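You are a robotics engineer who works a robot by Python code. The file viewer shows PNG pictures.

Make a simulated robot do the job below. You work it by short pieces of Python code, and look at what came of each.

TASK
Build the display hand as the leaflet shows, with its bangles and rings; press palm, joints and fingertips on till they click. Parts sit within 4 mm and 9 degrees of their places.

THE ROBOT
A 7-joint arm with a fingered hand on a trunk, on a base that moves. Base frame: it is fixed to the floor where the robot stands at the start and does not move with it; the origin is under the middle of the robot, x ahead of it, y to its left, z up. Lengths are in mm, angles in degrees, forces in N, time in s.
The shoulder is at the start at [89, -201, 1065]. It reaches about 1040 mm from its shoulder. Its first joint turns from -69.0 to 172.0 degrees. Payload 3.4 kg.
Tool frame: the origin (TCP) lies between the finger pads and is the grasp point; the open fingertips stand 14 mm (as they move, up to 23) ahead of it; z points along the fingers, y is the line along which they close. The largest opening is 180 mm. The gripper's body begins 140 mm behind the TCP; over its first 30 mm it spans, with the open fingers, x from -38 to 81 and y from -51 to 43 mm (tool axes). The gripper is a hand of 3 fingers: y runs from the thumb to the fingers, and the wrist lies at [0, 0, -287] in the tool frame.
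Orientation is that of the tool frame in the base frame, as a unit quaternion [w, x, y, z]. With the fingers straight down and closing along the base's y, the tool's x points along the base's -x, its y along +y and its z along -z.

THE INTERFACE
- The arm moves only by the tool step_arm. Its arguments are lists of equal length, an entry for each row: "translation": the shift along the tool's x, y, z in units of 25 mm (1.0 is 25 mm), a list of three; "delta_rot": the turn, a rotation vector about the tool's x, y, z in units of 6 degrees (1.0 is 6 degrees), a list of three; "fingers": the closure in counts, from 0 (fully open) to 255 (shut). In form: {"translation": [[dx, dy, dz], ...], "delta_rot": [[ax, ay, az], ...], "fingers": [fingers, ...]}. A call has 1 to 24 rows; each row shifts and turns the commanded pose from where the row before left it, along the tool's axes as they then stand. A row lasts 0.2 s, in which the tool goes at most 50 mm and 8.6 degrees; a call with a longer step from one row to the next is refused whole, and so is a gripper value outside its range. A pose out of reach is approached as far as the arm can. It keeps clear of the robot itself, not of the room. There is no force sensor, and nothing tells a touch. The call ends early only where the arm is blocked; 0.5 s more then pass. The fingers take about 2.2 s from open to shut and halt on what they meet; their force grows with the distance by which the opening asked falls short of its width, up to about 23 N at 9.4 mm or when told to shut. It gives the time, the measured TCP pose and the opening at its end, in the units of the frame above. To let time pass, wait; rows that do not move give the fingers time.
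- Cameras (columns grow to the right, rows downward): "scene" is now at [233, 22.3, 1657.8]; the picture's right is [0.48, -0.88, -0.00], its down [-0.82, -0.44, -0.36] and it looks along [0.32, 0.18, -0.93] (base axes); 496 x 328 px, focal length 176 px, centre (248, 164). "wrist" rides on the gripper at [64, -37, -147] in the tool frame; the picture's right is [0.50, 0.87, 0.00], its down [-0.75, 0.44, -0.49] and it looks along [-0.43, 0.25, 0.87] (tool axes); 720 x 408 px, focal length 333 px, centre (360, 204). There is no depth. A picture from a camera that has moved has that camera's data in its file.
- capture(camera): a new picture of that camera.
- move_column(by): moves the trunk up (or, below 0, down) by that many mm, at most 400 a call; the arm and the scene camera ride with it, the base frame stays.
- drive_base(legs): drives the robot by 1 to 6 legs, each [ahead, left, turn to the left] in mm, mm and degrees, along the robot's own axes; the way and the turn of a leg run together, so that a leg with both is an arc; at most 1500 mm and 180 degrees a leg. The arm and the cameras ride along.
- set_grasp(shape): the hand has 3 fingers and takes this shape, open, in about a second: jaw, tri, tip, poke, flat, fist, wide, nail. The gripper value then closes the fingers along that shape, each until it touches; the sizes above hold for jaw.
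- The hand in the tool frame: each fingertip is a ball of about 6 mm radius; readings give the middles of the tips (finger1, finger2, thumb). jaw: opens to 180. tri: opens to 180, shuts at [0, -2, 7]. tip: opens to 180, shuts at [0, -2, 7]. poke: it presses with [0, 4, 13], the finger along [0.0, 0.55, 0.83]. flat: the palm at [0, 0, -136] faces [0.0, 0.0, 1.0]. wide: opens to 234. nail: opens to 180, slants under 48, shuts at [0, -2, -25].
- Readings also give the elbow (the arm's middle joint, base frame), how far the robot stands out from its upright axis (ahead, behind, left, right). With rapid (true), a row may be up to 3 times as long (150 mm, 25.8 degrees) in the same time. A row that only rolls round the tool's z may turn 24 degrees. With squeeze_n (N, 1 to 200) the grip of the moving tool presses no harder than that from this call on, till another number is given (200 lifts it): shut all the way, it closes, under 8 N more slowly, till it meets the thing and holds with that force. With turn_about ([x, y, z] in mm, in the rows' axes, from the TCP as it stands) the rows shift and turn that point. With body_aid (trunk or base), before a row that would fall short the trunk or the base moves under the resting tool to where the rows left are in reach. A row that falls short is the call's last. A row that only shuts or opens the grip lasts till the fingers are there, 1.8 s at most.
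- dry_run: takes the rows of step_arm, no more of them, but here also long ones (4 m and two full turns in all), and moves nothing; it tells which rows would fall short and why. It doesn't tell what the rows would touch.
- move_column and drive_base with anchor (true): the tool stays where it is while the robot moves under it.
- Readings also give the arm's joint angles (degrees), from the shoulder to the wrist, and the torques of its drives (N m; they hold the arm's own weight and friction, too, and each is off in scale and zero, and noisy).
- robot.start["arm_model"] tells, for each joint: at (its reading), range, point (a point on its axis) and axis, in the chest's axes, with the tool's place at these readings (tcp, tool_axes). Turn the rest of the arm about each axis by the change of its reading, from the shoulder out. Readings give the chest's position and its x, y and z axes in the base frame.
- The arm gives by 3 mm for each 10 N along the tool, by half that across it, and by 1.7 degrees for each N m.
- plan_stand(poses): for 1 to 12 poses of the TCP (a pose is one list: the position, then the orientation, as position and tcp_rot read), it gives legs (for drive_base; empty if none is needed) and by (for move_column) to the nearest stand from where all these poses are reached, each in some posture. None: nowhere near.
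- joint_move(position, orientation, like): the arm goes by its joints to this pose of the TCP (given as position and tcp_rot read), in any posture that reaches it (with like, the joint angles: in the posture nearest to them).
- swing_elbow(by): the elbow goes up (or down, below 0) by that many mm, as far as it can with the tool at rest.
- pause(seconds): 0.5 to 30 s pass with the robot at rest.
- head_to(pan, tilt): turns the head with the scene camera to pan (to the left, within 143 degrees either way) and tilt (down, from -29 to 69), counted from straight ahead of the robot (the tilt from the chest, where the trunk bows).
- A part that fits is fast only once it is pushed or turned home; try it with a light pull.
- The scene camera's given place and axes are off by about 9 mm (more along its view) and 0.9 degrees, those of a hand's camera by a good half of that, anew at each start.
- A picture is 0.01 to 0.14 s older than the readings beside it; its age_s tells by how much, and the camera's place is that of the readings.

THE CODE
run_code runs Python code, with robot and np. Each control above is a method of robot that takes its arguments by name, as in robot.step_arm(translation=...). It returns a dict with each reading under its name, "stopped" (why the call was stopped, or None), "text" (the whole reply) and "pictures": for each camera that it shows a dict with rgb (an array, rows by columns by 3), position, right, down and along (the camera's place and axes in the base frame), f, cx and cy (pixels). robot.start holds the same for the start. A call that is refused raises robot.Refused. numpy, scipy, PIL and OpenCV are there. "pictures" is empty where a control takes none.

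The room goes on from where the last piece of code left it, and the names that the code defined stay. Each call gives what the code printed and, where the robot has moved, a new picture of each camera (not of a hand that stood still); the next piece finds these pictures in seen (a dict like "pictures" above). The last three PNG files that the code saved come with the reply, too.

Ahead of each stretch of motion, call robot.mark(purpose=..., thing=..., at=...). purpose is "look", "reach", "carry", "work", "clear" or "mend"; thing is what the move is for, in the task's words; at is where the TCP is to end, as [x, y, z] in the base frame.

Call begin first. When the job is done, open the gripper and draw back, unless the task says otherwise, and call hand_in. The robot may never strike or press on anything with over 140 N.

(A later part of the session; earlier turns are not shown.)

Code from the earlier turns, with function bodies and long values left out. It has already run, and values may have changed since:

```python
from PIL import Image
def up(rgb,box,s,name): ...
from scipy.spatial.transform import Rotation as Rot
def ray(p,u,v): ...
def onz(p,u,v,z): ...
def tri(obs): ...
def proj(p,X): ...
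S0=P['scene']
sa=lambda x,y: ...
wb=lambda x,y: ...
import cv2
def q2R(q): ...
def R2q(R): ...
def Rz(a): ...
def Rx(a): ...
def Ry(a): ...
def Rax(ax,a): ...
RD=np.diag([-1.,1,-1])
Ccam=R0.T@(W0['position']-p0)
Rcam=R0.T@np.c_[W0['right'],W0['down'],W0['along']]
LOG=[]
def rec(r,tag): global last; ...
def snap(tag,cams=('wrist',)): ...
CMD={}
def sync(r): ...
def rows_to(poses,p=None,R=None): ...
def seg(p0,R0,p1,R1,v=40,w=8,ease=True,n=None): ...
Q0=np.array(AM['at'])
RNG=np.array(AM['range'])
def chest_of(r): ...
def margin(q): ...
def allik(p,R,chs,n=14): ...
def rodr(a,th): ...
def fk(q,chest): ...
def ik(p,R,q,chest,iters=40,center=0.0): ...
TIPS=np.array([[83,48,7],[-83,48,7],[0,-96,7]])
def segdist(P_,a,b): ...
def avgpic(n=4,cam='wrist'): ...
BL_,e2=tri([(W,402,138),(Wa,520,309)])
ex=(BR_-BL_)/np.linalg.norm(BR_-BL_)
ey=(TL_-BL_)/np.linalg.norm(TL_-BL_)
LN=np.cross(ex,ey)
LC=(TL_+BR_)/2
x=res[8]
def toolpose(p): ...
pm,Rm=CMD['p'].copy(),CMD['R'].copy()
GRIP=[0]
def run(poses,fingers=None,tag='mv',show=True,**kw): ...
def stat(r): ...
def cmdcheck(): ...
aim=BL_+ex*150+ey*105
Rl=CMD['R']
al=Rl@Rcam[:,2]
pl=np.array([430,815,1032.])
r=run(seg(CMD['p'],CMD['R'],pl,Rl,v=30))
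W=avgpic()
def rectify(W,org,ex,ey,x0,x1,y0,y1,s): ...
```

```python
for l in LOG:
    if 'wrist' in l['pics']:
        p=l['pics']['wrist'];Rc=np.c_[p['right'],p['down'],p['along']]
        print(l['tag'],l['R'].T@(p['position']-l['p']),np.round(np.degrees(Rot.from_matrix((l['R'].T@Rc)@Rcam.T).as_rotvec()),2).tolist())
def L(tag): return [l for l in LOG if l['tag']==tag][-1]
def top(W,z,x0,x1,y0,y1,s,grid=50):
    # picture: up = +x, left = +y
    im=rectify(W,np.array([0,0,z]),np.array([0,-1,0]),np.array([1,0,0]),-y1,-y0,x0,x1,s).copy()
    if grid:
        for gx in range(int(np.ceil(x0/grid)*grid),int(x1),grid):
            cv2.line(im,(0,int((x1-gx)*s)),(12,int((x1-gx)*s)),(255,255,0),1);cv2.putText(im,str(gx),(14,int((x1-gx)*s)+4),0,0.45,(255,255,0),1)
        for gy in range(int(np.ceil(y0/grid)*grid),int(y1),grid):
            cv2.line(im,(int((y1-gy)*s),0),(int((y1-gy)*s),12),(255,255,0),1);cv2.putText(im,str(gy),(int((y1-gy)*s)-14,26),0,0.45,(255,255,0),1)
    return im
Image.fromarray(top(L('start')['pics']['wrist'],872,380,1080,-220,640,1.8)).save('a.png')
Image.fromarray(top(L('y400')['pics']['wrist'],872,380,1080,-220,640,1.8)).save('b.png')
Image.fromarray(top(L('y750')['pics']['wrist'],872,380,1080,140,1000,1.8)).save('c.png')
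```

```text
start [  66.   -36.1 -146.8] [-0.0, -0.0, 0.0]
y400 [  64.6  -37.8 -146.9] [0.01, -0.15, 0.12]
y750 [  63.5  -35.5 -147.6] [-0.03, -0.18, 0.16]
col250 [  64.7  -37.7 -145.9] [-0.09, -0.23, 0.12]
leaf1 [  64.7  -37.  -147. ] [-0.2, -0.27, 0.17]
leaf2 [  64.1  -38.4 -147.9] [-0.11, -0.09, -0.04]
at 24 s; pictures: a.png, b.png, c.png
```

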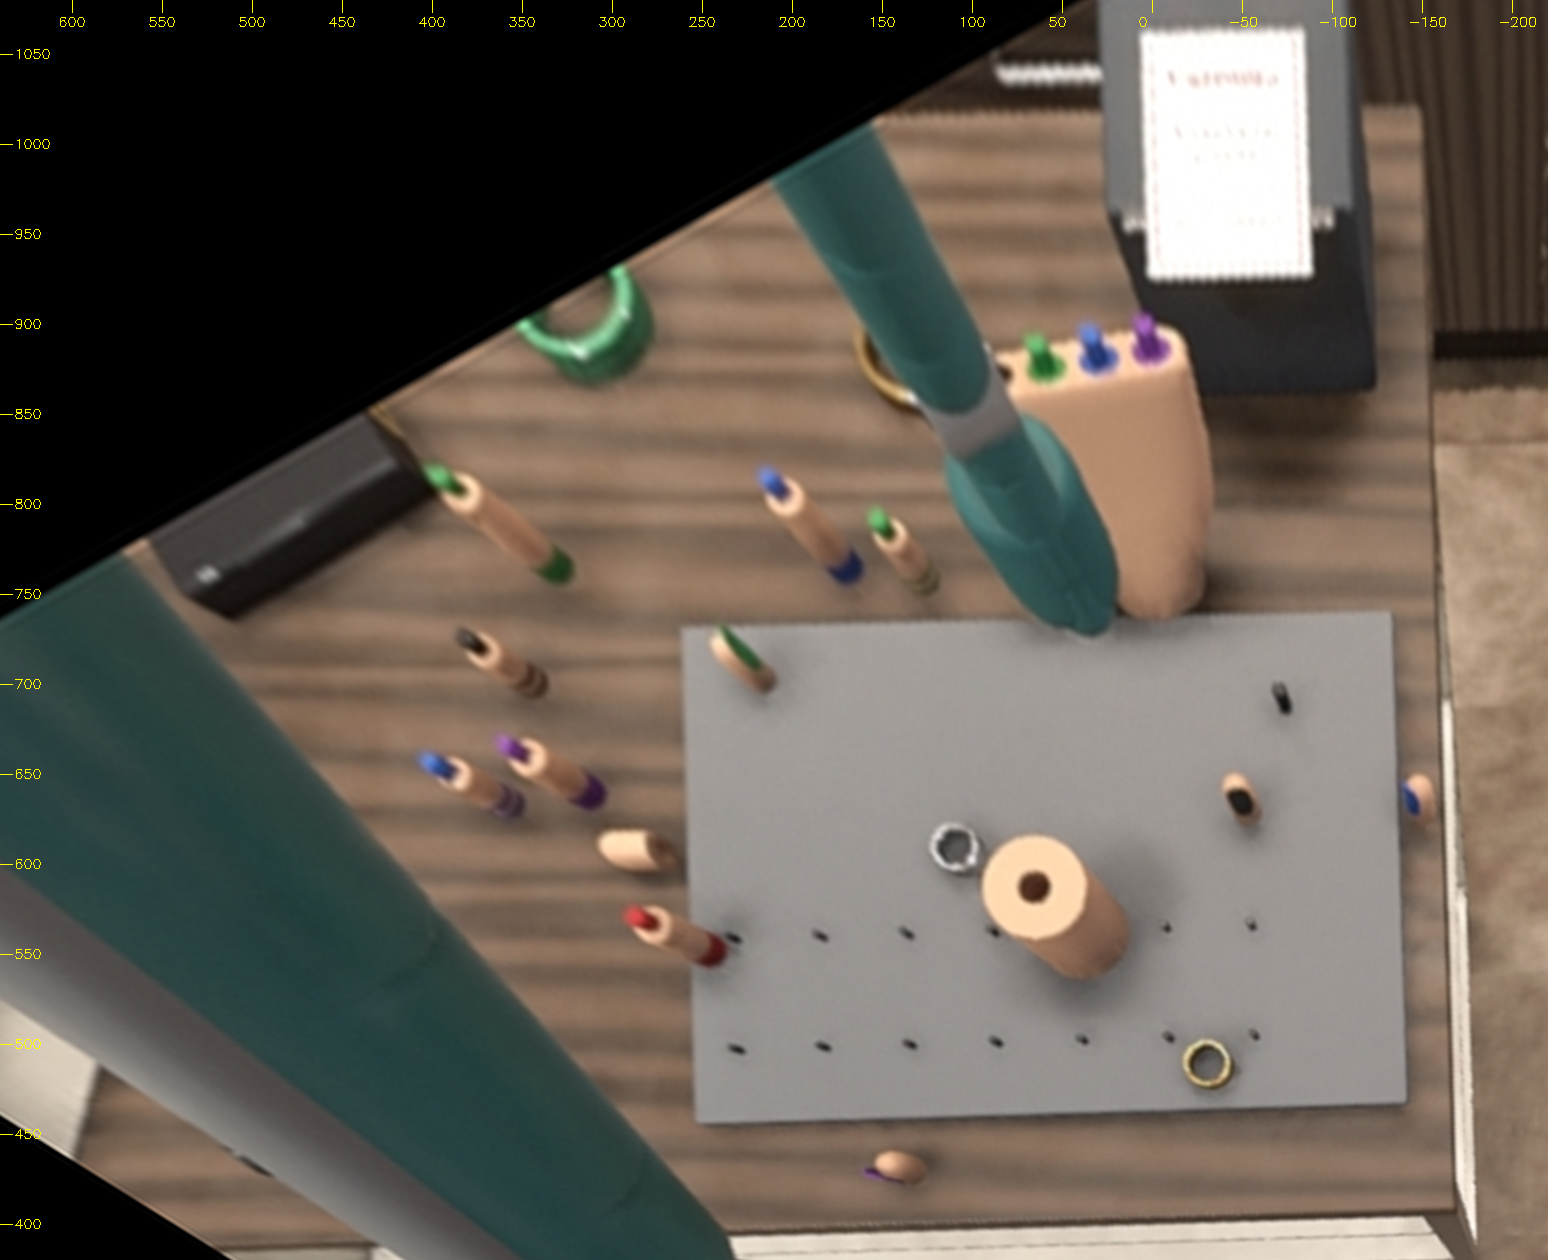

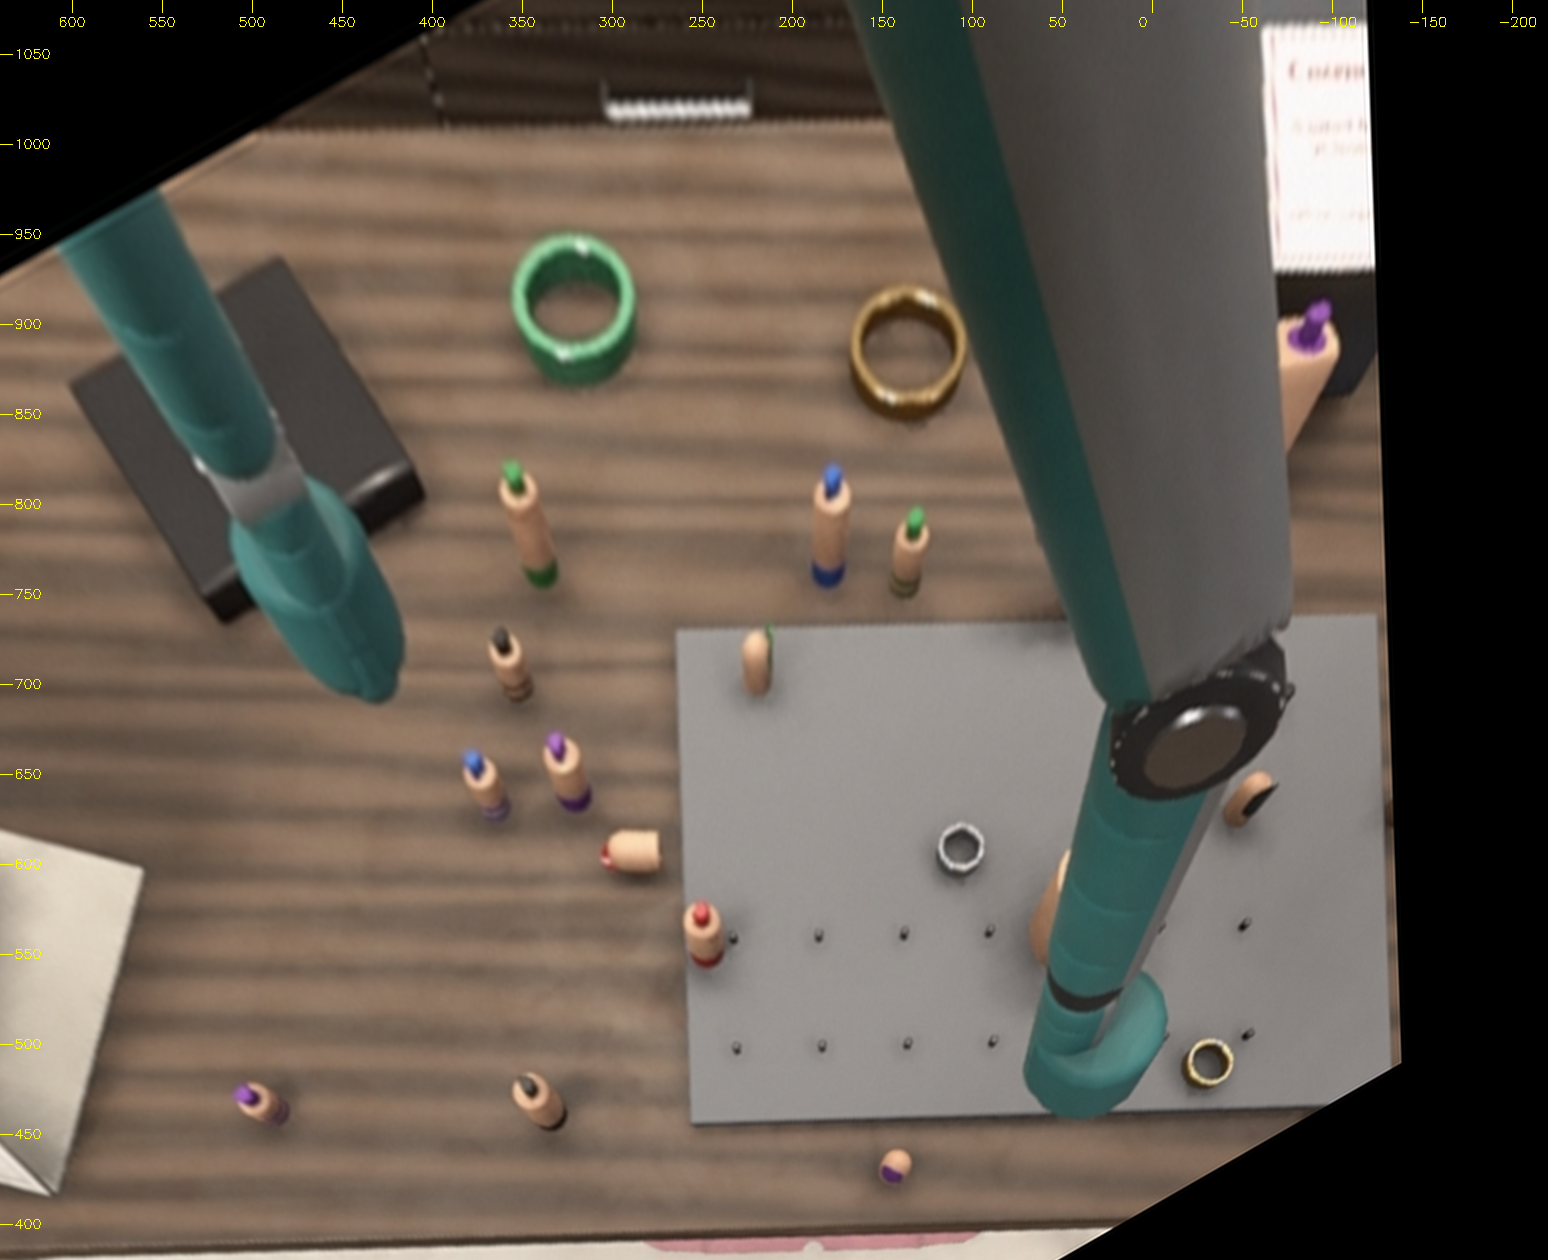

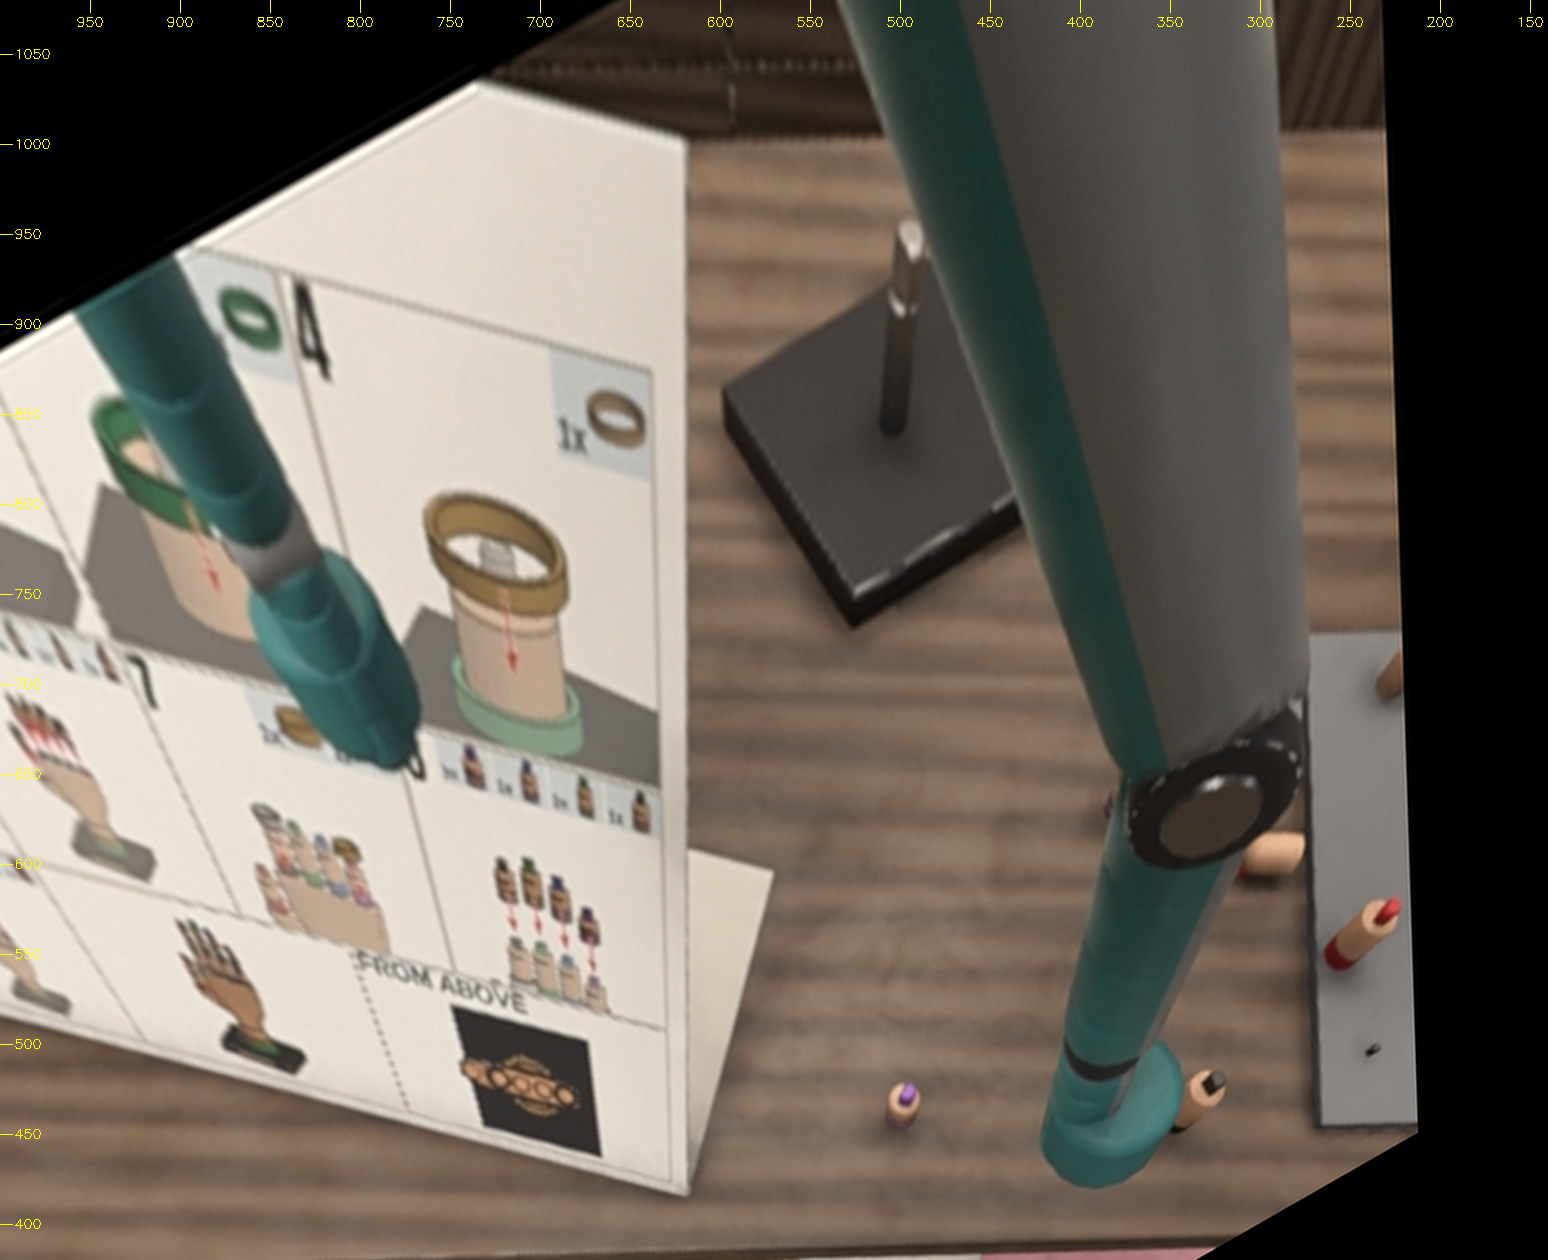

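```python
Sa=L('y750')['pics']['scene'];Sb=L('y400')['pics']['scene']
up(Sa['rgb'],(180,130,420,300),6,'a.png');up(Sb['rgb'],(150,120,420,300),5,'b.png')
print(Sa['position'],Sb['position'])
```

```text
[ 153.7  770.  1657.8] [ 193.4  420.6 1657.8]
at 24 s; pictures: a.png, b.png
```

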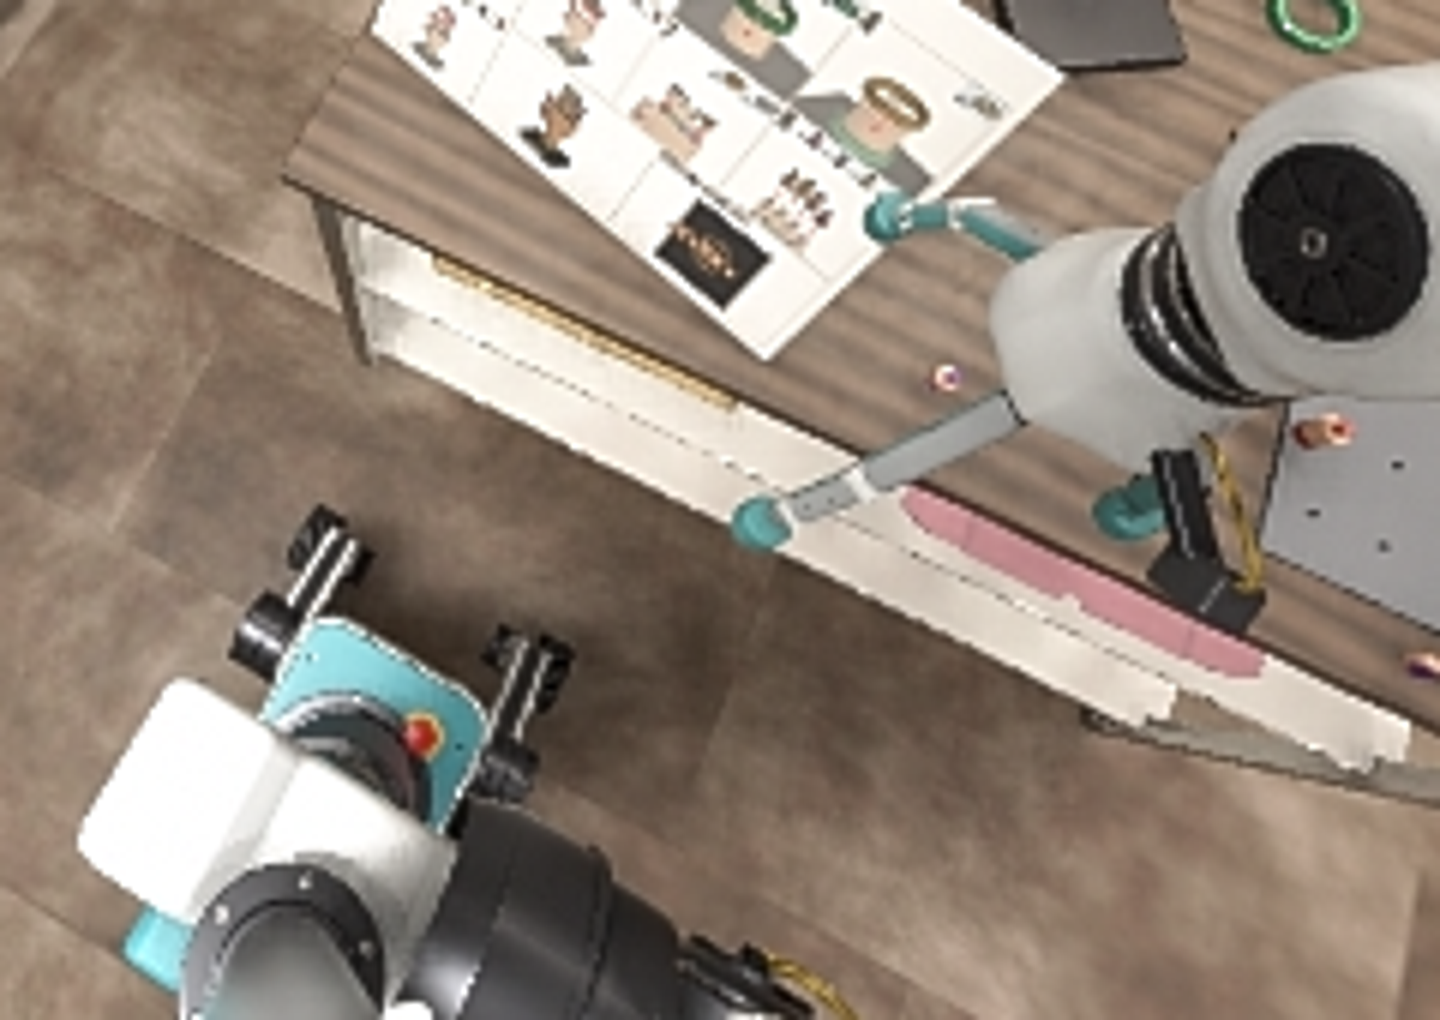

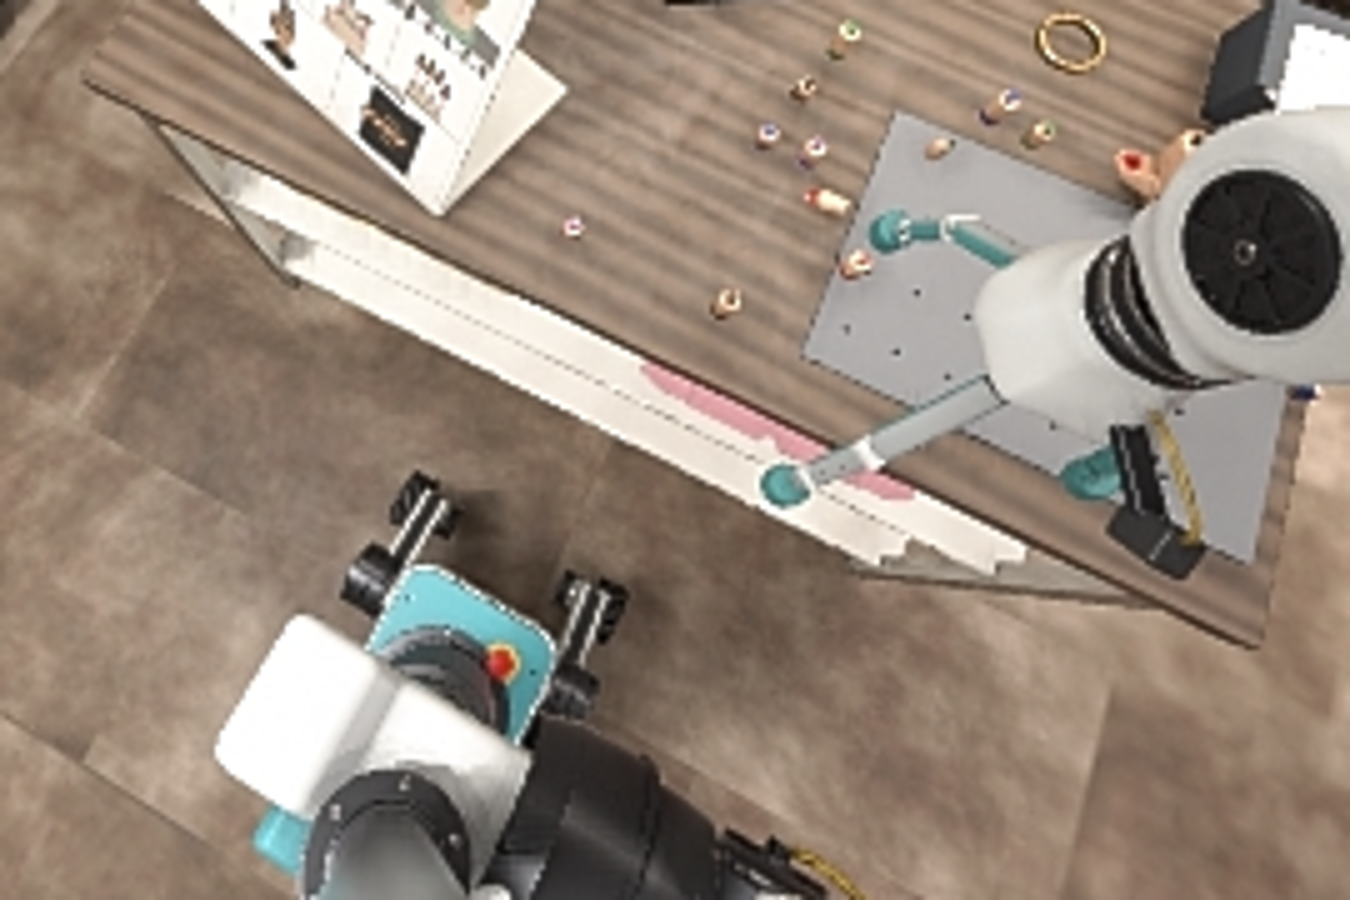

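```python
A=lambda x,y:(Sa,180+x/6,130+y/6);B=lambda x,y:(Sb,150+x/5,120+y/5)
for n,a,b in [('top corner L',(285,178),(85,80)),('leg foot L',(368,362),(293,286)),('leg foot R',(1085,722),(853,570)),('low shelf L',(383,355),(303,278)),('low shelf R',(1135,727),(877,565)),('up shelf R',(1355,768),(985,573)),('leaf BR',(768,358),(440,215))]:
    print(n,*tri([A(*a),B(*b)]))
for n,b in [('wheelL tip',(420,472)),('wheelR tipin',(570,572)),('wheelR tipout',(630,590)),('wheelR out',(612,640)),('motorR',(590,715))]:
    print(n,onz(*B(*b),0)-[-40,400,0],onz(*B(*b),100)-[-40,400,0])
```

```text
top corner L [ 402.5 1023.2  850.2] [2.5, 2.5]
leg foot L [ 449.7 1010.6   -6.8] [0.8, 0.8]
leg foot R [ 480.5 -148.1  -24.2] [0.4, 0.4]
low shelf L [466.3 990.7  25.1] [2.1, 2.1]
low shelf R [ 482.  -135.5  108. ] [2.2, 2.2]
up shelf R [ 472.1 -129.7  465.3] [0.3, 0.3]
leaf BR [444.4 616.  859.6] [1.2, 1.2]
wheelL tip [301.2 211.1   0. ] [297.1 199.6 100. ]
wheelR tipin [ 279.1 -105.     0. ] [276.3 -97.4 100. ]
wheelR tipout [ 302.5 -209.9    0. ] [ 298.3 -196.   100. ]
wheelR out [ 216.4 -216.1    0. ] [ 217.5 -201.8  100. ]
motorR [  97.1 -232.4    0. ] [ 105.4 -217.1  100. ]
at 24 s; pictures: none, as the robot has not moved
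```

```python
ZT=866
PARTS={'wrist':(560,35,900),'bg':(903,318,875),'bo':(880,137,873),'palm':(765,10,950),'Rb':(552,247,900),'Kb':(462,337,900),'Gb':(765,335,900),'Bb':(765,172,900),'Pb':(640,315,895),
'rs':(608,107,874),'ro':(489,-30,874),'Km':(701,347,890),'Gm':(758,130,890),'Bm':(633,360,890),'Pm':(463,490,890),'Rt':(607,290,875),'Kt':(630,-50,885),'Gt':(703,217,885),'Bt':(636,-143,885),'Pt':(431,140,885),'post0':(835,503,900),'post1':(835,503,1050),'post2':(870,525,1170)}
def chest_for(bx,by,h,z):
    dx=np.interp(z,[1068,1208,1230,1317],[72,22,17,7]);pit=np.interp(z,[1068,1208,1230,1317],[13.5,3.56,2.7,0.65])
    return np.array([bx,by,0])+Rz(h)@[dx,-6,z],Rz(h)@Ry(pit)
for bx,by,h,z in [(40,370,60,1220),(40,370,60,1290),(30,370,75,1250),(55,400,45,1250),(30,330,75,1250),(20,300,90,1250)]:
    c=chest_for(bx,by,h,z);out=[]
    for n,p in PARTS.items():
        best=None
        for yw in (60,120):
            q,er=ik(np.array(p,float),Rz(yw+h-60)@RD,[0,135,30,100,-40,70,30],c,iters=14,center=0.3)
            m=np.minimum(q-RNG[:,0],RNG[:,1]-q)[:6]
            s=(m.min() if er<3 else -er,int(m.argmin())+1,q[1])
            if best is None or s>best:best=s
        out.append(f"{n}:{best[0]:.0f}/j{best[1]}/{best[2]:.0f}")
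    print((bx,by,h,z),np.round(fk(Q0,c)[2][1]),' '.join(out))
```

```text
(40, 370, 60, 1220) [ 233.  300. 1220.] wrist:-98/j2/147 bg:30/j6/85 bo:44/j2/103 palm:19/j2/128 Rb:14/j2/133 Kb:1/j4/121 Gb:39/j2/108 Bb:28/j2/119 Pb:28/j2/119 rs:6/j2/141 ro:4/j1/9 Km:36/j2/111 Gm:25/j2/122 Bm:31/j4/114 Pm:12/j4/116 Rt:25/j2/122 Kt:3/j1/30 Gt:25/j2/122 Bt:5/j1/33 Pt:3/j1/9 post0:23/j1/119 post1:26/j2/121 post2:14/j2/133
(40, 370, 60, 1290) [ 229.  292. 1290.] wrist:2/j2/145 bg:37/j6/81 bo:46/j4/97 palm:23/j2/124 Rb:19/j4/125 Kb:5/j4/112 Gb:45/j2/102 Bb:33/j2/114 Pb:34/j4/112 rs:14/j2/133 ro:9/j1/7 Km:42/j2/105 Gm:31/j2/116 Bm:34/j4/107 Pm:17/j4/124 Rt:30/j4/115 Kt:9/j1/29 Gt:31/j2/116 Bt:6/j1/31 Pt:6/j1/6 post0:8/j1/122 post1:27/j2/120 post2:17/j2/130
(30, 370, 75, 1250) [ 234.  348. 1250.] wrist:0/j1/6 bg:43/j2/104 bo:29/j2/118 palm:4/j2/143 Rb:0/j2/147 Kb:2/j4/143 Gb:26/j2/121 Bb:10/j2/137 Pb:13/j2/134 rs:6/j1/15 ro:6/j1/-5 Km:22/j2/125 Gm:8/j1/37 Bm:19/j2/128 Pm:9/j4/113 Rt:9/j2/138 Kt:2/j1/16 Gt:9/j2/138 Bt:2/j1/21 Pt:6/j1/-11 post0:44/j6/99 post1:32/j6/109 post2:20/j6/116
(55, 400, 45, 1250) [ 220.  279. 1250.] wrist:13/j2/134 bg:3/j1/125 bo:32/j6/81 palm:35/j2/112 Rb:19/j4/116 Kb:5/j4/117 Gb:34/j1/113 Bb:44/j2/103 Pb:35/j4/101 rs:25/j2/122 ro:5/j2/142 Km:40/j2/107 Gm:41/j2/106 Bm:35/j4/101 Pm:15/j2/132 Rt:29/j4/106 Kt:19/j2/128 Gt:41/j2/106 Bt:19/j2/128 Pt:5/j4/25 post0:4/j1/138 post1:11/j2/136 post2:1/j2/146
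(30, 330, 75, 1250) [ 234.  308. 1250.] wrist:0/j1/7 bg:46/j2/101 bo:31/j2/116 palm:5/j2/142 Rb:3/j2/144 Kb:2/j4/134 Gb:29/j2/118 Bb:15/j2/132 Pb:18/j2/129 rs:7/j6/17 ro:5/j1/-5 Km:26/j2/121 Gm:10/j2/137 Bm:23/j2/124 Pm:12/j4/115 Rt:15/j2/132 Kt:2/j1/16 Gt:13/j2/134 Bt:1/j1/18 Pt:6/j6/-8 post0:37/j6/92 post1:31/j6/108 post2:21/j6/119
(20, 300, 90, 1250) [ 223.  331. 1250.] wrist:2/j1/-5 bg:31/j2/116 bo:13/j2/134 palm:1/j1/27 Rb:3/j1/10 Kb:0/j2/147 Gb:14/j2/133 Bb:1/j1/29 Pb:4/j2/143 rs:2/j1/4 ro:-130/j1/81 Km:11/j2/136 Gm:7/j1/26 Bm:8/j2/139 Pm:12/j4/122 Rt:1/j2/146 Kt:2/j1/4 Gt:4/j1/24 Bt:-135/j3/97 Pt:2/j2/-21 post0:39/j2/108 post1:30/j6/115 post2:16/j6/113
at 24 s; pictures: none, as the robot has not moved
```

```python
bnow=np.array([-80,750,0.])
def tour(stand,way):
    bx,by,h=stand
    poses=[];p,R=CMD['p'],CMD['R']
    out=[(np.array([330,640,1130.]),Rz(-90)@RD),(np.array([330,400,1130.]),Rz(-180)@RD),(np.array([200,200,1130.]),Rz(-270)@RD),(np.array([200,200,1130.]),Rz(-300)@RD)]
    for pp,yw in way:
        out.append((bnow+Rz(-h)@(np.array(pp,float)-[bx,by,0]),Rz(yw-h)@RD))
    T,D=rows_to(out)
    return robot.dry_run(translation=T,delta_rot=D,fingers=[0]*len(T))['text'].split('\n')[0][:110]
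for stand in [(40,370,60),(50,400,50)]:
    print(stand)
    for n in ['wrist','bg','palm','Kb','Pm','ro','Bt','Pt']:
        p=PARTS[n]
        print(' ',n,tour(stand,[(np.array(p)+[0,0,150],120),(p,120),(np.array(p)+[0,0,200],120),((835,503,1200),60),((870,525,1170),60),((835,503,900),60)]))
```

```text
(40, 370, 60)
  wrist would fall short: row 5, 6, 7 (row 5: joint 2, 6 at its end (1 is at the shoulder); short by 37.0 mm and 0.0 d
  bg every row is in reach
  palm every row is in reach
  Kb every row is in reach
  Pm every row is in reach
  ro would fall short: row 5, 6, 7, 8 (row 5: joint 2, 6 at its end (1 is at the shoulder); short by 150.0 mm and 0
  Bt every row is in reach
  Pt would fall short: row 5, 6, 7, 8 (row 5: joint 2, 6 at its end (1 is at the shoulder); short by 60.0 mm and 0.
(50, 400, 50)
  wrist every row is in reach
  bg every row is in reach
  palm every row is in reach
  Kb every row is in reach
  Pm every row is in reach
  ro would fall short: row 5, 6, 7 (row 5: joint 2, 6 at its end (1 is at the shoulder); short by 63.0 mm and 1.0 d
  Bt every row is in reach
  Pt would fall short: row 5, 6, 7 (row 5: joint 2, 6 at its end (1 is at the shoulder); short by 8.0 mm and 0.0 de
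at 24 s; pictures: scene, wrist
```

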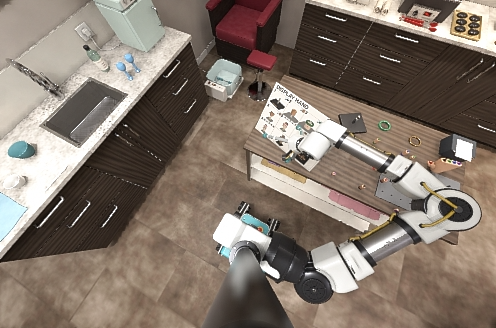

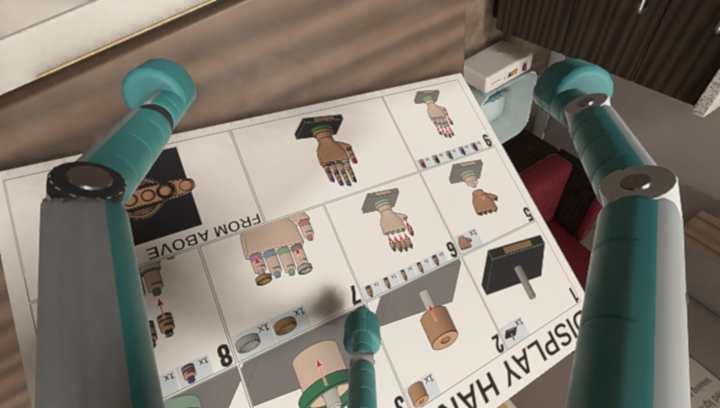

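```python
for stand in [(55,400,45),(55,400,38),(55,440,38)]:
    print(stand)
    for n in ['wrist','bg','bo','palm','Kb','Pm','ro','Bt','Pt','Rb']:
        p=PARTS[n]
        print(' ',n,tour(stand,[(np.array(p)+[0,0,100],120),(p,120),(np.array(p)+[0,0,100],120),((835,503,1200),60),((870,525,1170),60),((835,503,900),60)]))
```

```text
(55, 400, 45)
  wrist every row is in reach
  bg every row is in reach
  bo every row is in reach
  palm every row is in reach
  Kb every row is in reach
  Pm every row is in reach
  ro would fall short: row 5, 6, 7 (row 5: joint 2, 6 at its end (1 is at the shoulder); short by 25.0 mm and 1.0 d
  Bt every row is in reach
  Pt would fall short: row 6, 7 (row 6: joint 2, 6 at its end (1 is at the shoulder); short by 63.0 mm and 0.0 degr
  Rb every row is in reach
(55, 400, 38)
  wrist would fall short: row 9 (row 9: joint 4 at its end (1 is at the shoulder); short by 10.0 mm and 0.0 degrees; a
  bg would fall short: row 9, 10 (row 9: joint 1, 2, 6 at its end (1 is at the shoulder); short by 48.0 mm and 0.0 
  bo would fall short: row 9 (row 9: joint 4 at its end (1 is at the shoulder); short by 14.0 mm and 0.0 degrees; a
  palm would fall short: row 9 (row 9: joint 4 at its end (1 is at the shoulder); short by 10.0 mm and 0.0 degrees; a
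  Kb would fall short: row 9 (row 9: joint 4 at its end (1 is at the shoulder); short by 10.0 mm and 0.0 degrees; a
  Pm would fall short: row 8, 9, 10 (row 8: joint 2 at its end (1 is at the shoulder); short by 6.0 mm and 1.0 degr
  ro would fall short: row 9 (row 9: joint 4 at its end (1 is at the shoulder); short by 9.0 mm and 0.0 degrees; an
  Bt would fall short: row 9, 10 (row 9: joint 1, 2 at its end (1 is at the shoulder); short by 46.0 mm and 0.0 deg
  Pt would fall short: row 9 (row 9: joint 4 at its end (1 is at the shoulder); short by 10.0 mm and 0.0 degrees; a
  Rb would fall short: row 9 (row 9: joint 4 at its end (1 is at the shoulder); short by 10.0 mm and 0.0 degrees; a
(55, 440, 38)
  wrist would fall short: row 9 (row 9: joint 1, 2 at its end (1 is at the shoulder); short by 10.0 mm and 0.0 degrees
  bg would fall short: row 9 (row 9: joint 1, 2 at its end (1 is at the shoulder); short by 10.0 mm and 0.0 degrees
  bo every row is in reach
  palm every row is in reach
  Kb every row is in reach
  Pm would fall short: row 9 (row 9: joint 1, 2 at its end (1 is at the shoulder); short by 10.0 mm and 0.0 degrees
  ro would fall short: row 9 (row 9: joint 1, 2 at its end (1 is at the shoulder); short by 10.0 mm and 0.0 degrees
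  Bt would fall short: row 9 (row 9: joint 2 at its end (1 is at the shoulder); short by 13.0 mm and 0.0 degrees; a
  Pt every row is in reach
  Rb every row is in reach
at 24 s; pictures: scene, wrist
```

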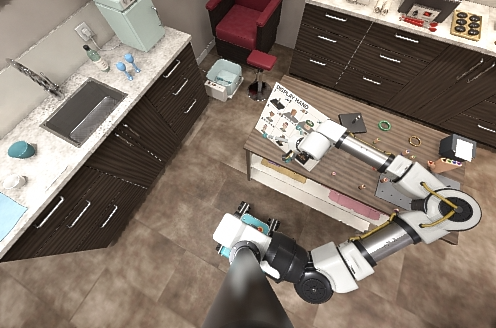

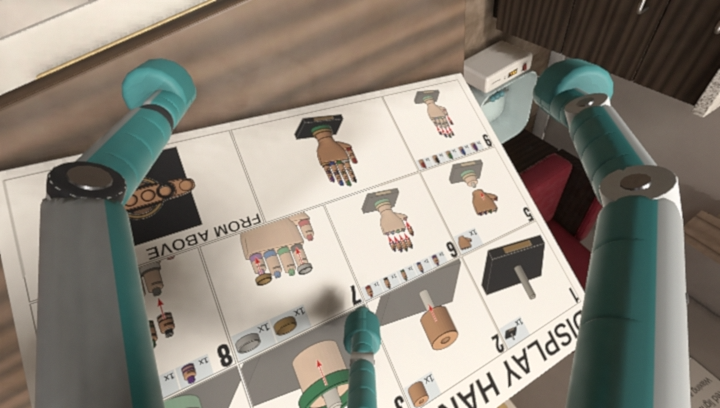

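```python
def RT(psi): return Rz(psi)@RD
def path(way,v=44,w=8.2,sm=2.0,p=None,R=None):
    """way: list of (p,R[,v]); rounded corners, eased ends"""
    p=CMD['p'] if p is None else p;R=CMD['R'] if R is None else R
    PP=[np.array(p,float)];QQ=[Rot.from_matrix(R).as_quat()];K=20
    for wp in way:
        vv=wp[2] if len(wp)>2 else v
        p1=np.array(wp[0],float);rv=Rot.from_matrix(R.T@wp[1]).as_rotvec()
        n=max(1,int(np.ceil(K*max(np.linalg.norm(p1-p)/vv,np.degrees(np.linalg.norm(rv))/w))))
        s=np.arange(1,n+1)/n
        qs=(Rot.from_matrix(R)*Rot.from_rotvec(s[:,None]*rv)).as_quat()
        for i in range(n):
            PP.append(p+(p1-p)*s[i]);QQ.append(qs[i] if qs[i]@QQ[-1]>0 else -qs[i])
        p,R=p1,wp[1]
    X=np.c_[np.array(PP),np.array(QQ)];m=max(1,int(sm*K))
    X=np.r_[np.repeat(X[:1],m-1,0),X,np.repeat(X[-1:],m-1,0)]
    X=np.array([np.convolve(X[:,j],np.ones(m)/m,'valid') for j in range(7)]).T
    n=max(1,int(np.ceil((len(X)-1)/K)));t=np.linspace(0,len(X)-1,n+1)[1:]
    X=np.array([np.interp(t,np.arange(len(X)),X[:,j]) for j in range(7)]).T
    return [(x[:3],Rot.from_quat(x[3:]).as_matrix()) for x in X]
def dry(poses):
    ps=poses if len(poses)<=24 else [poses[i] for i in np.round(np.linspace(0,len(poses)-1,24)).astype(int)]
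    T,D=rows_to(ps);return robot.dry_run(translation=T,delta_rot=D,fingers=[GRIP[0]]*len(T))['text'].split('\n')[0]
def drive_to(x,y,h,**kw):
    b=last['robot x, y, heading'];d=Rz(-b[2])@[x-b[0],y-b[1],0];th=np.radians(h-b[2])
    V=np.eye(2) if abs(th)<1e-3 else np.array([[np.sin(th),-(1-np.cos(th))],[1-np.cos(th),np.sin(th)]])/th
    a=np.linalg.solve(V,d[:2]);r=robot.drive_base(legs=[[float(a[0]),float(a[1]),float(h-b[2])]],**kw);rec(r,'drive');return r
ST=(55,410,48)
pv=np.array([600,110,1080.]);psi=190
prel=bnow+Rz(-ST[2])@(pv-[ST[0],ST[1],0]);print(prel)
ps=path([(np.array([345,790,1095.]),Rz(-12)@CMD['R']),(np.array([300,480,1100.]),RT(225)),(prel,RT(psi-ST[2]))])
print(len(ps),dry(ps),min(((p+TIPS@R.T-LC)@LN).min() for p,R in ps))
```

```text
[  61.7  144.2 1080. ]
25 would fall short: row 17, 18, 19, 20, 21, 22, 23, 24 (row 17: joint 6 at its end (1 is at the shoulder); short by 35.0 mm and 7.0 degrees; another posture of the arm reaches the last pose; with body_aid the robot looks for a place from which the rows are in reach) 46.1600279421886
at 24 s; pictures: scene, wrist
```

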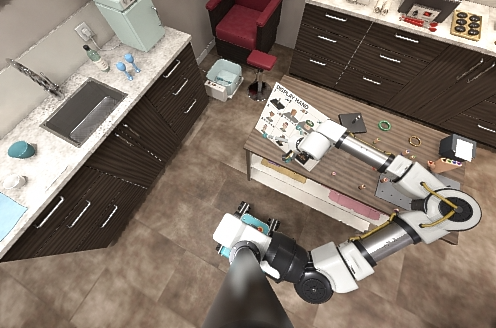

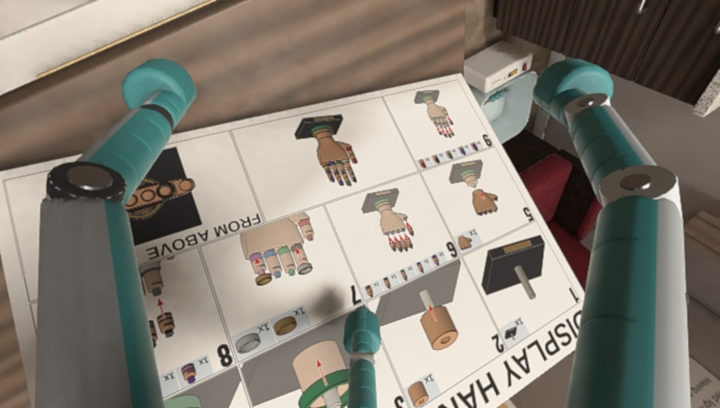

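```python
for pv,mid in [((600,110,1030),(300,480,1060)),((640,150,1080),(320,450,1100)),((640,150,1040),(320,450,1080)),((680,200,1060),(320,450,1080)),((660,120,1060),(320,350,1080))]:
  for psi in (190,):
    prel=bnow+Rz(-ST[2])@(np.array(pv,float)-[ST[0],ST[1],0])
    ps=path([(np.array([345,790,1095.]),Rz(-12)@CMD['R']),(np.array(mid,float),RT(225)),(prel,RT(psi-ST[2]))])
    print(pv,prel,len(ps),dry(ps)[:120])
    q=np.array(last['joint angles']);c=chest_of(last)
    for p,R in ps: q,er=ik(p,R,q,c,iters=3,center=0.05)
    print('   ',np.round(q),round(er))
```

```text
(600, 110, 1030) [  61.7  144.2 1030. ] 25 would fall short: row 20, 21, 22, 23, 24 (row 20: joint 1, 6 at its end (1 is at the shoulder); short by 20.0 mm and 4.0
    [-66.  50.  99. 110. -94. 115. -74.] 28
(640, 150, 1080) [ 118.2  141.3 1080. ] 25 would fall short: row 17, 18, 19, 20, 21, 22, 23, 24 (row 17: joint 6 at its end (1 is at the shoulder); short by 20.0 m
    [-66.  59. 101. 106. -92. 115. -68.] 56
(640, 150, 1040) [ 118.2  141.3 1040. ] 25 would fall short: row 21, 22, 23, 24 (row 21: joint 1, 6 at its end (1 is at the shoulder); short by 37.0 mm and 8.0 deg
    [-66.  59.  97. 106. -93. 115. -68.] 20
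(680, 200, 1060) [ 182.1  145.  1060. ] 25 would fall short: row 21, 22, 23, 24 (row 21: joint 1, 6 at its end (1 is at the shoulder); short by 24.0 mm and 6.0 deg
    [-66.  70.  96. 100. -93. 115. -63.] 17
(660, 120, 1060) [ 109.3  106.3 1060. ] 25 would fall short: row 18, 19, 20, 21, 22, 23, 24 (row 18: joint 1, 6 at its end (1 is at the shoulder); short by 21.0 mm
    [-66.  59. 100. 101. -96. 115. -75.] 40
at 24 s; pictures: scene, wrist
```

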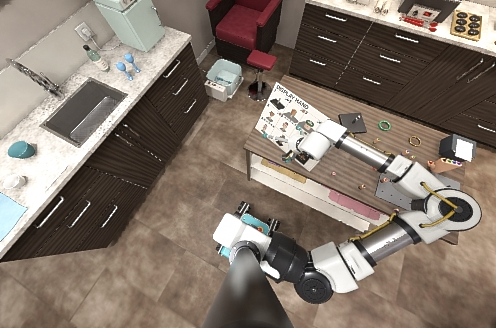

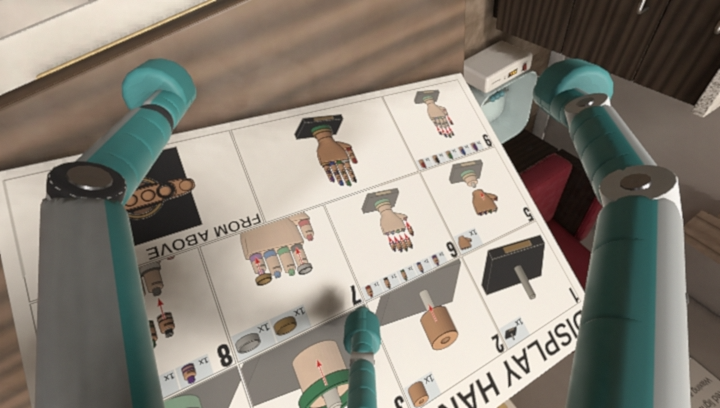

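```python
robot.mark(purpose='reach',thing='wrist part',at=[560,35,900])
ps=path([(np.array([345,790,1095.]),Rz(-12)@CMD['R']),(np.array([300,500,1100.]),RT(228))])
print(dry(ps))
r=run(ps);print(r['elbow'])
prel=bnow+Rz(-ST[2])@(np.array([600,110,1060.])-[ST[0],ST[1],0])
ps=path([(prel,RT(190-ST[2]))]);print(dry(ps))
```

```text
every row is in reach
t 27.2 pos [299.7, 499.1, 1100.1] err [-0.3 -0.9  0.1] ang [ 0.3  0.1 -0.1] gap 179.9 q [-38.9, 116.1, 59.0, 118.5, -66.4, 92.8, -88.6] chest [-63.7, 740.8, 1225.4]
[94.1, 214.1, 1358.1]
every row is in reach
at 27 s; pictures: scene, wrist
```

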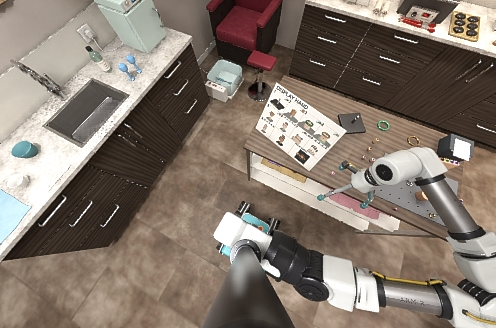

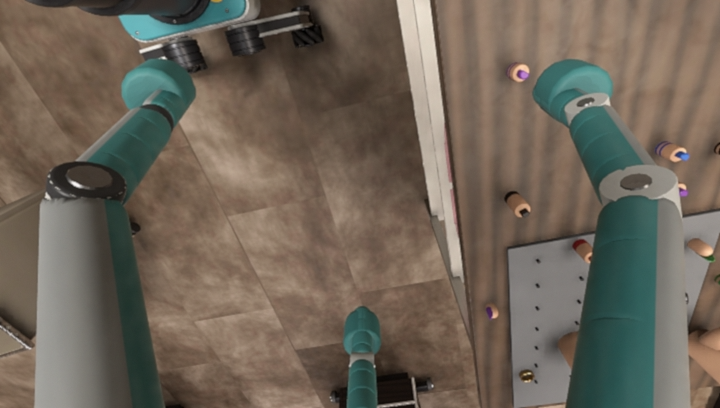

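```python
e=snap('mid1',('wrist',));W=e['pics']['wrist']
for n,uv in [('castor',(135,228)),('beige top',(40,195)),('beige2',(30,345)),('stroller',(385,375))]:
    print(n,[onz(W,*uv,z) for z in (0,500,900)])
for uv in [(423,283),(405,310),(470,300)]: print([onz(S0,*uv,z) for z in (0,500,900)])
up(S0['rgb'],(330,200,496,328),5,'a.png')
```

```text
castor [array([-848.3,  -22.2,    0. ]), array([-381.5,  215.6,  500. ]), array([ -8.1, 405.8, 900. ])]
beige top [array([-1154.6,   213.9,     0. ]), array([-565.,  357.,  500.]), array([-93.3, 471.5, 900. ])]
beige2 [array([-1853.2,  -617.4,     0. ]), array([-983.5, -140.9,  500. ]), array([-287.6,  240.2,  900. ])]
stroller [array([   64.7, -1297.3,     0. ]), array([ 165.4, -548.2,  500. ]), array([245.9,  51.1, 900. ])]
[array([  559.6, -1381.1,     0. ]), array([ 461.1, -957.8,  500. ]), array([ 382.3, -619.2,  900. ])]
[array([  310.5, -1288.7,     0. ]), array([ 287.1, -893.3,  500. ]), array([ 268.4, -577. ,  900. ])]
[array([  614.7, -1718. ,     0. ]), array([  499.6, -1193.1,   500. ]), array([ 407.5, -773.2,  900. ])]
at 27 s; pictures: a.png
```

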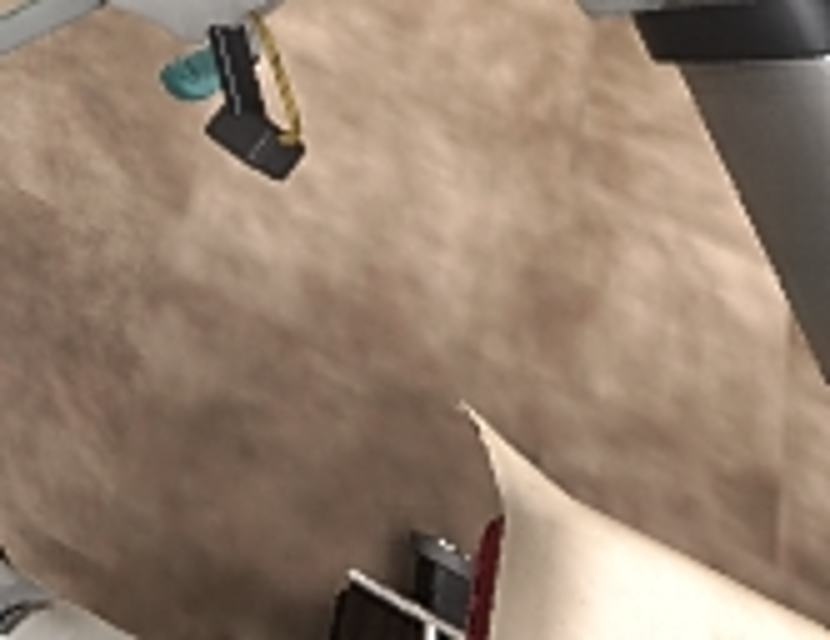

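```python
r=run(ps);print(r['elbow'],r['stands out'])
if not r['stopped']:
    r=drive_to(*ST);print(r['text']);sync(r);print(cmdcheck())
    e=snap('stand',('wrist','scene'))
```

```text
t 32.3 pos [61.3, 144.5, 1060.0] err [-0.4  0.3  0. ] ang [0.4 0.1 0.2] gap 179.9 q [62.3, 139.0, -66.2, 109.7, -68.0, 85.0, -77.9] chest [-66.5, 739.6, 1223.0]
[-273.4, 270.6, 1371.3] [265.0, 272.0, 264.0, 712.0]
t: 35.1
position: [587.0, 101.2, 1063.1]
tcp_rot: [0.001, 0.997, 0.08, -0.002]
finger_gap: 179.9
shape: jaw
fingertips: [[82.7, 48.8, 6.3], [-83.0, 48.5, 6.5], [0.0, -96.2, 6.9]]
joint angles: [62.2, 139.4, -65.7, 110.3, -67.8, 85.1, -77.4]
joint torques: [-4.85, 12.74, 9.69, -4.09, 0.8, -0.12, 0.09]
elbow: [263.8, -57.0, 1374.4]
trunk travel left (down, up): [-330.0, 213.0]
robot x, y, heading: [54.4, 408.0, 46.9]
stands out: [288.0, 282.0, 253.0, 708.0]
chest position: [68.6, 412.0, 1222.6]
chest axes: [[0.6825, 0.7292, -0.0489], [-0.7299, 0.6836, 0.0063], [0.0381, 0.0314, 0.9988]]
head pan, tilt: [28.4, 68.8]
[[ 1.6 -2.2 -2.5]
 [ 1.2 -2.1 -3. ]
 [ 1.4 -3.2 -2. ]]
at 35 s; pictures: scene, wrist
```

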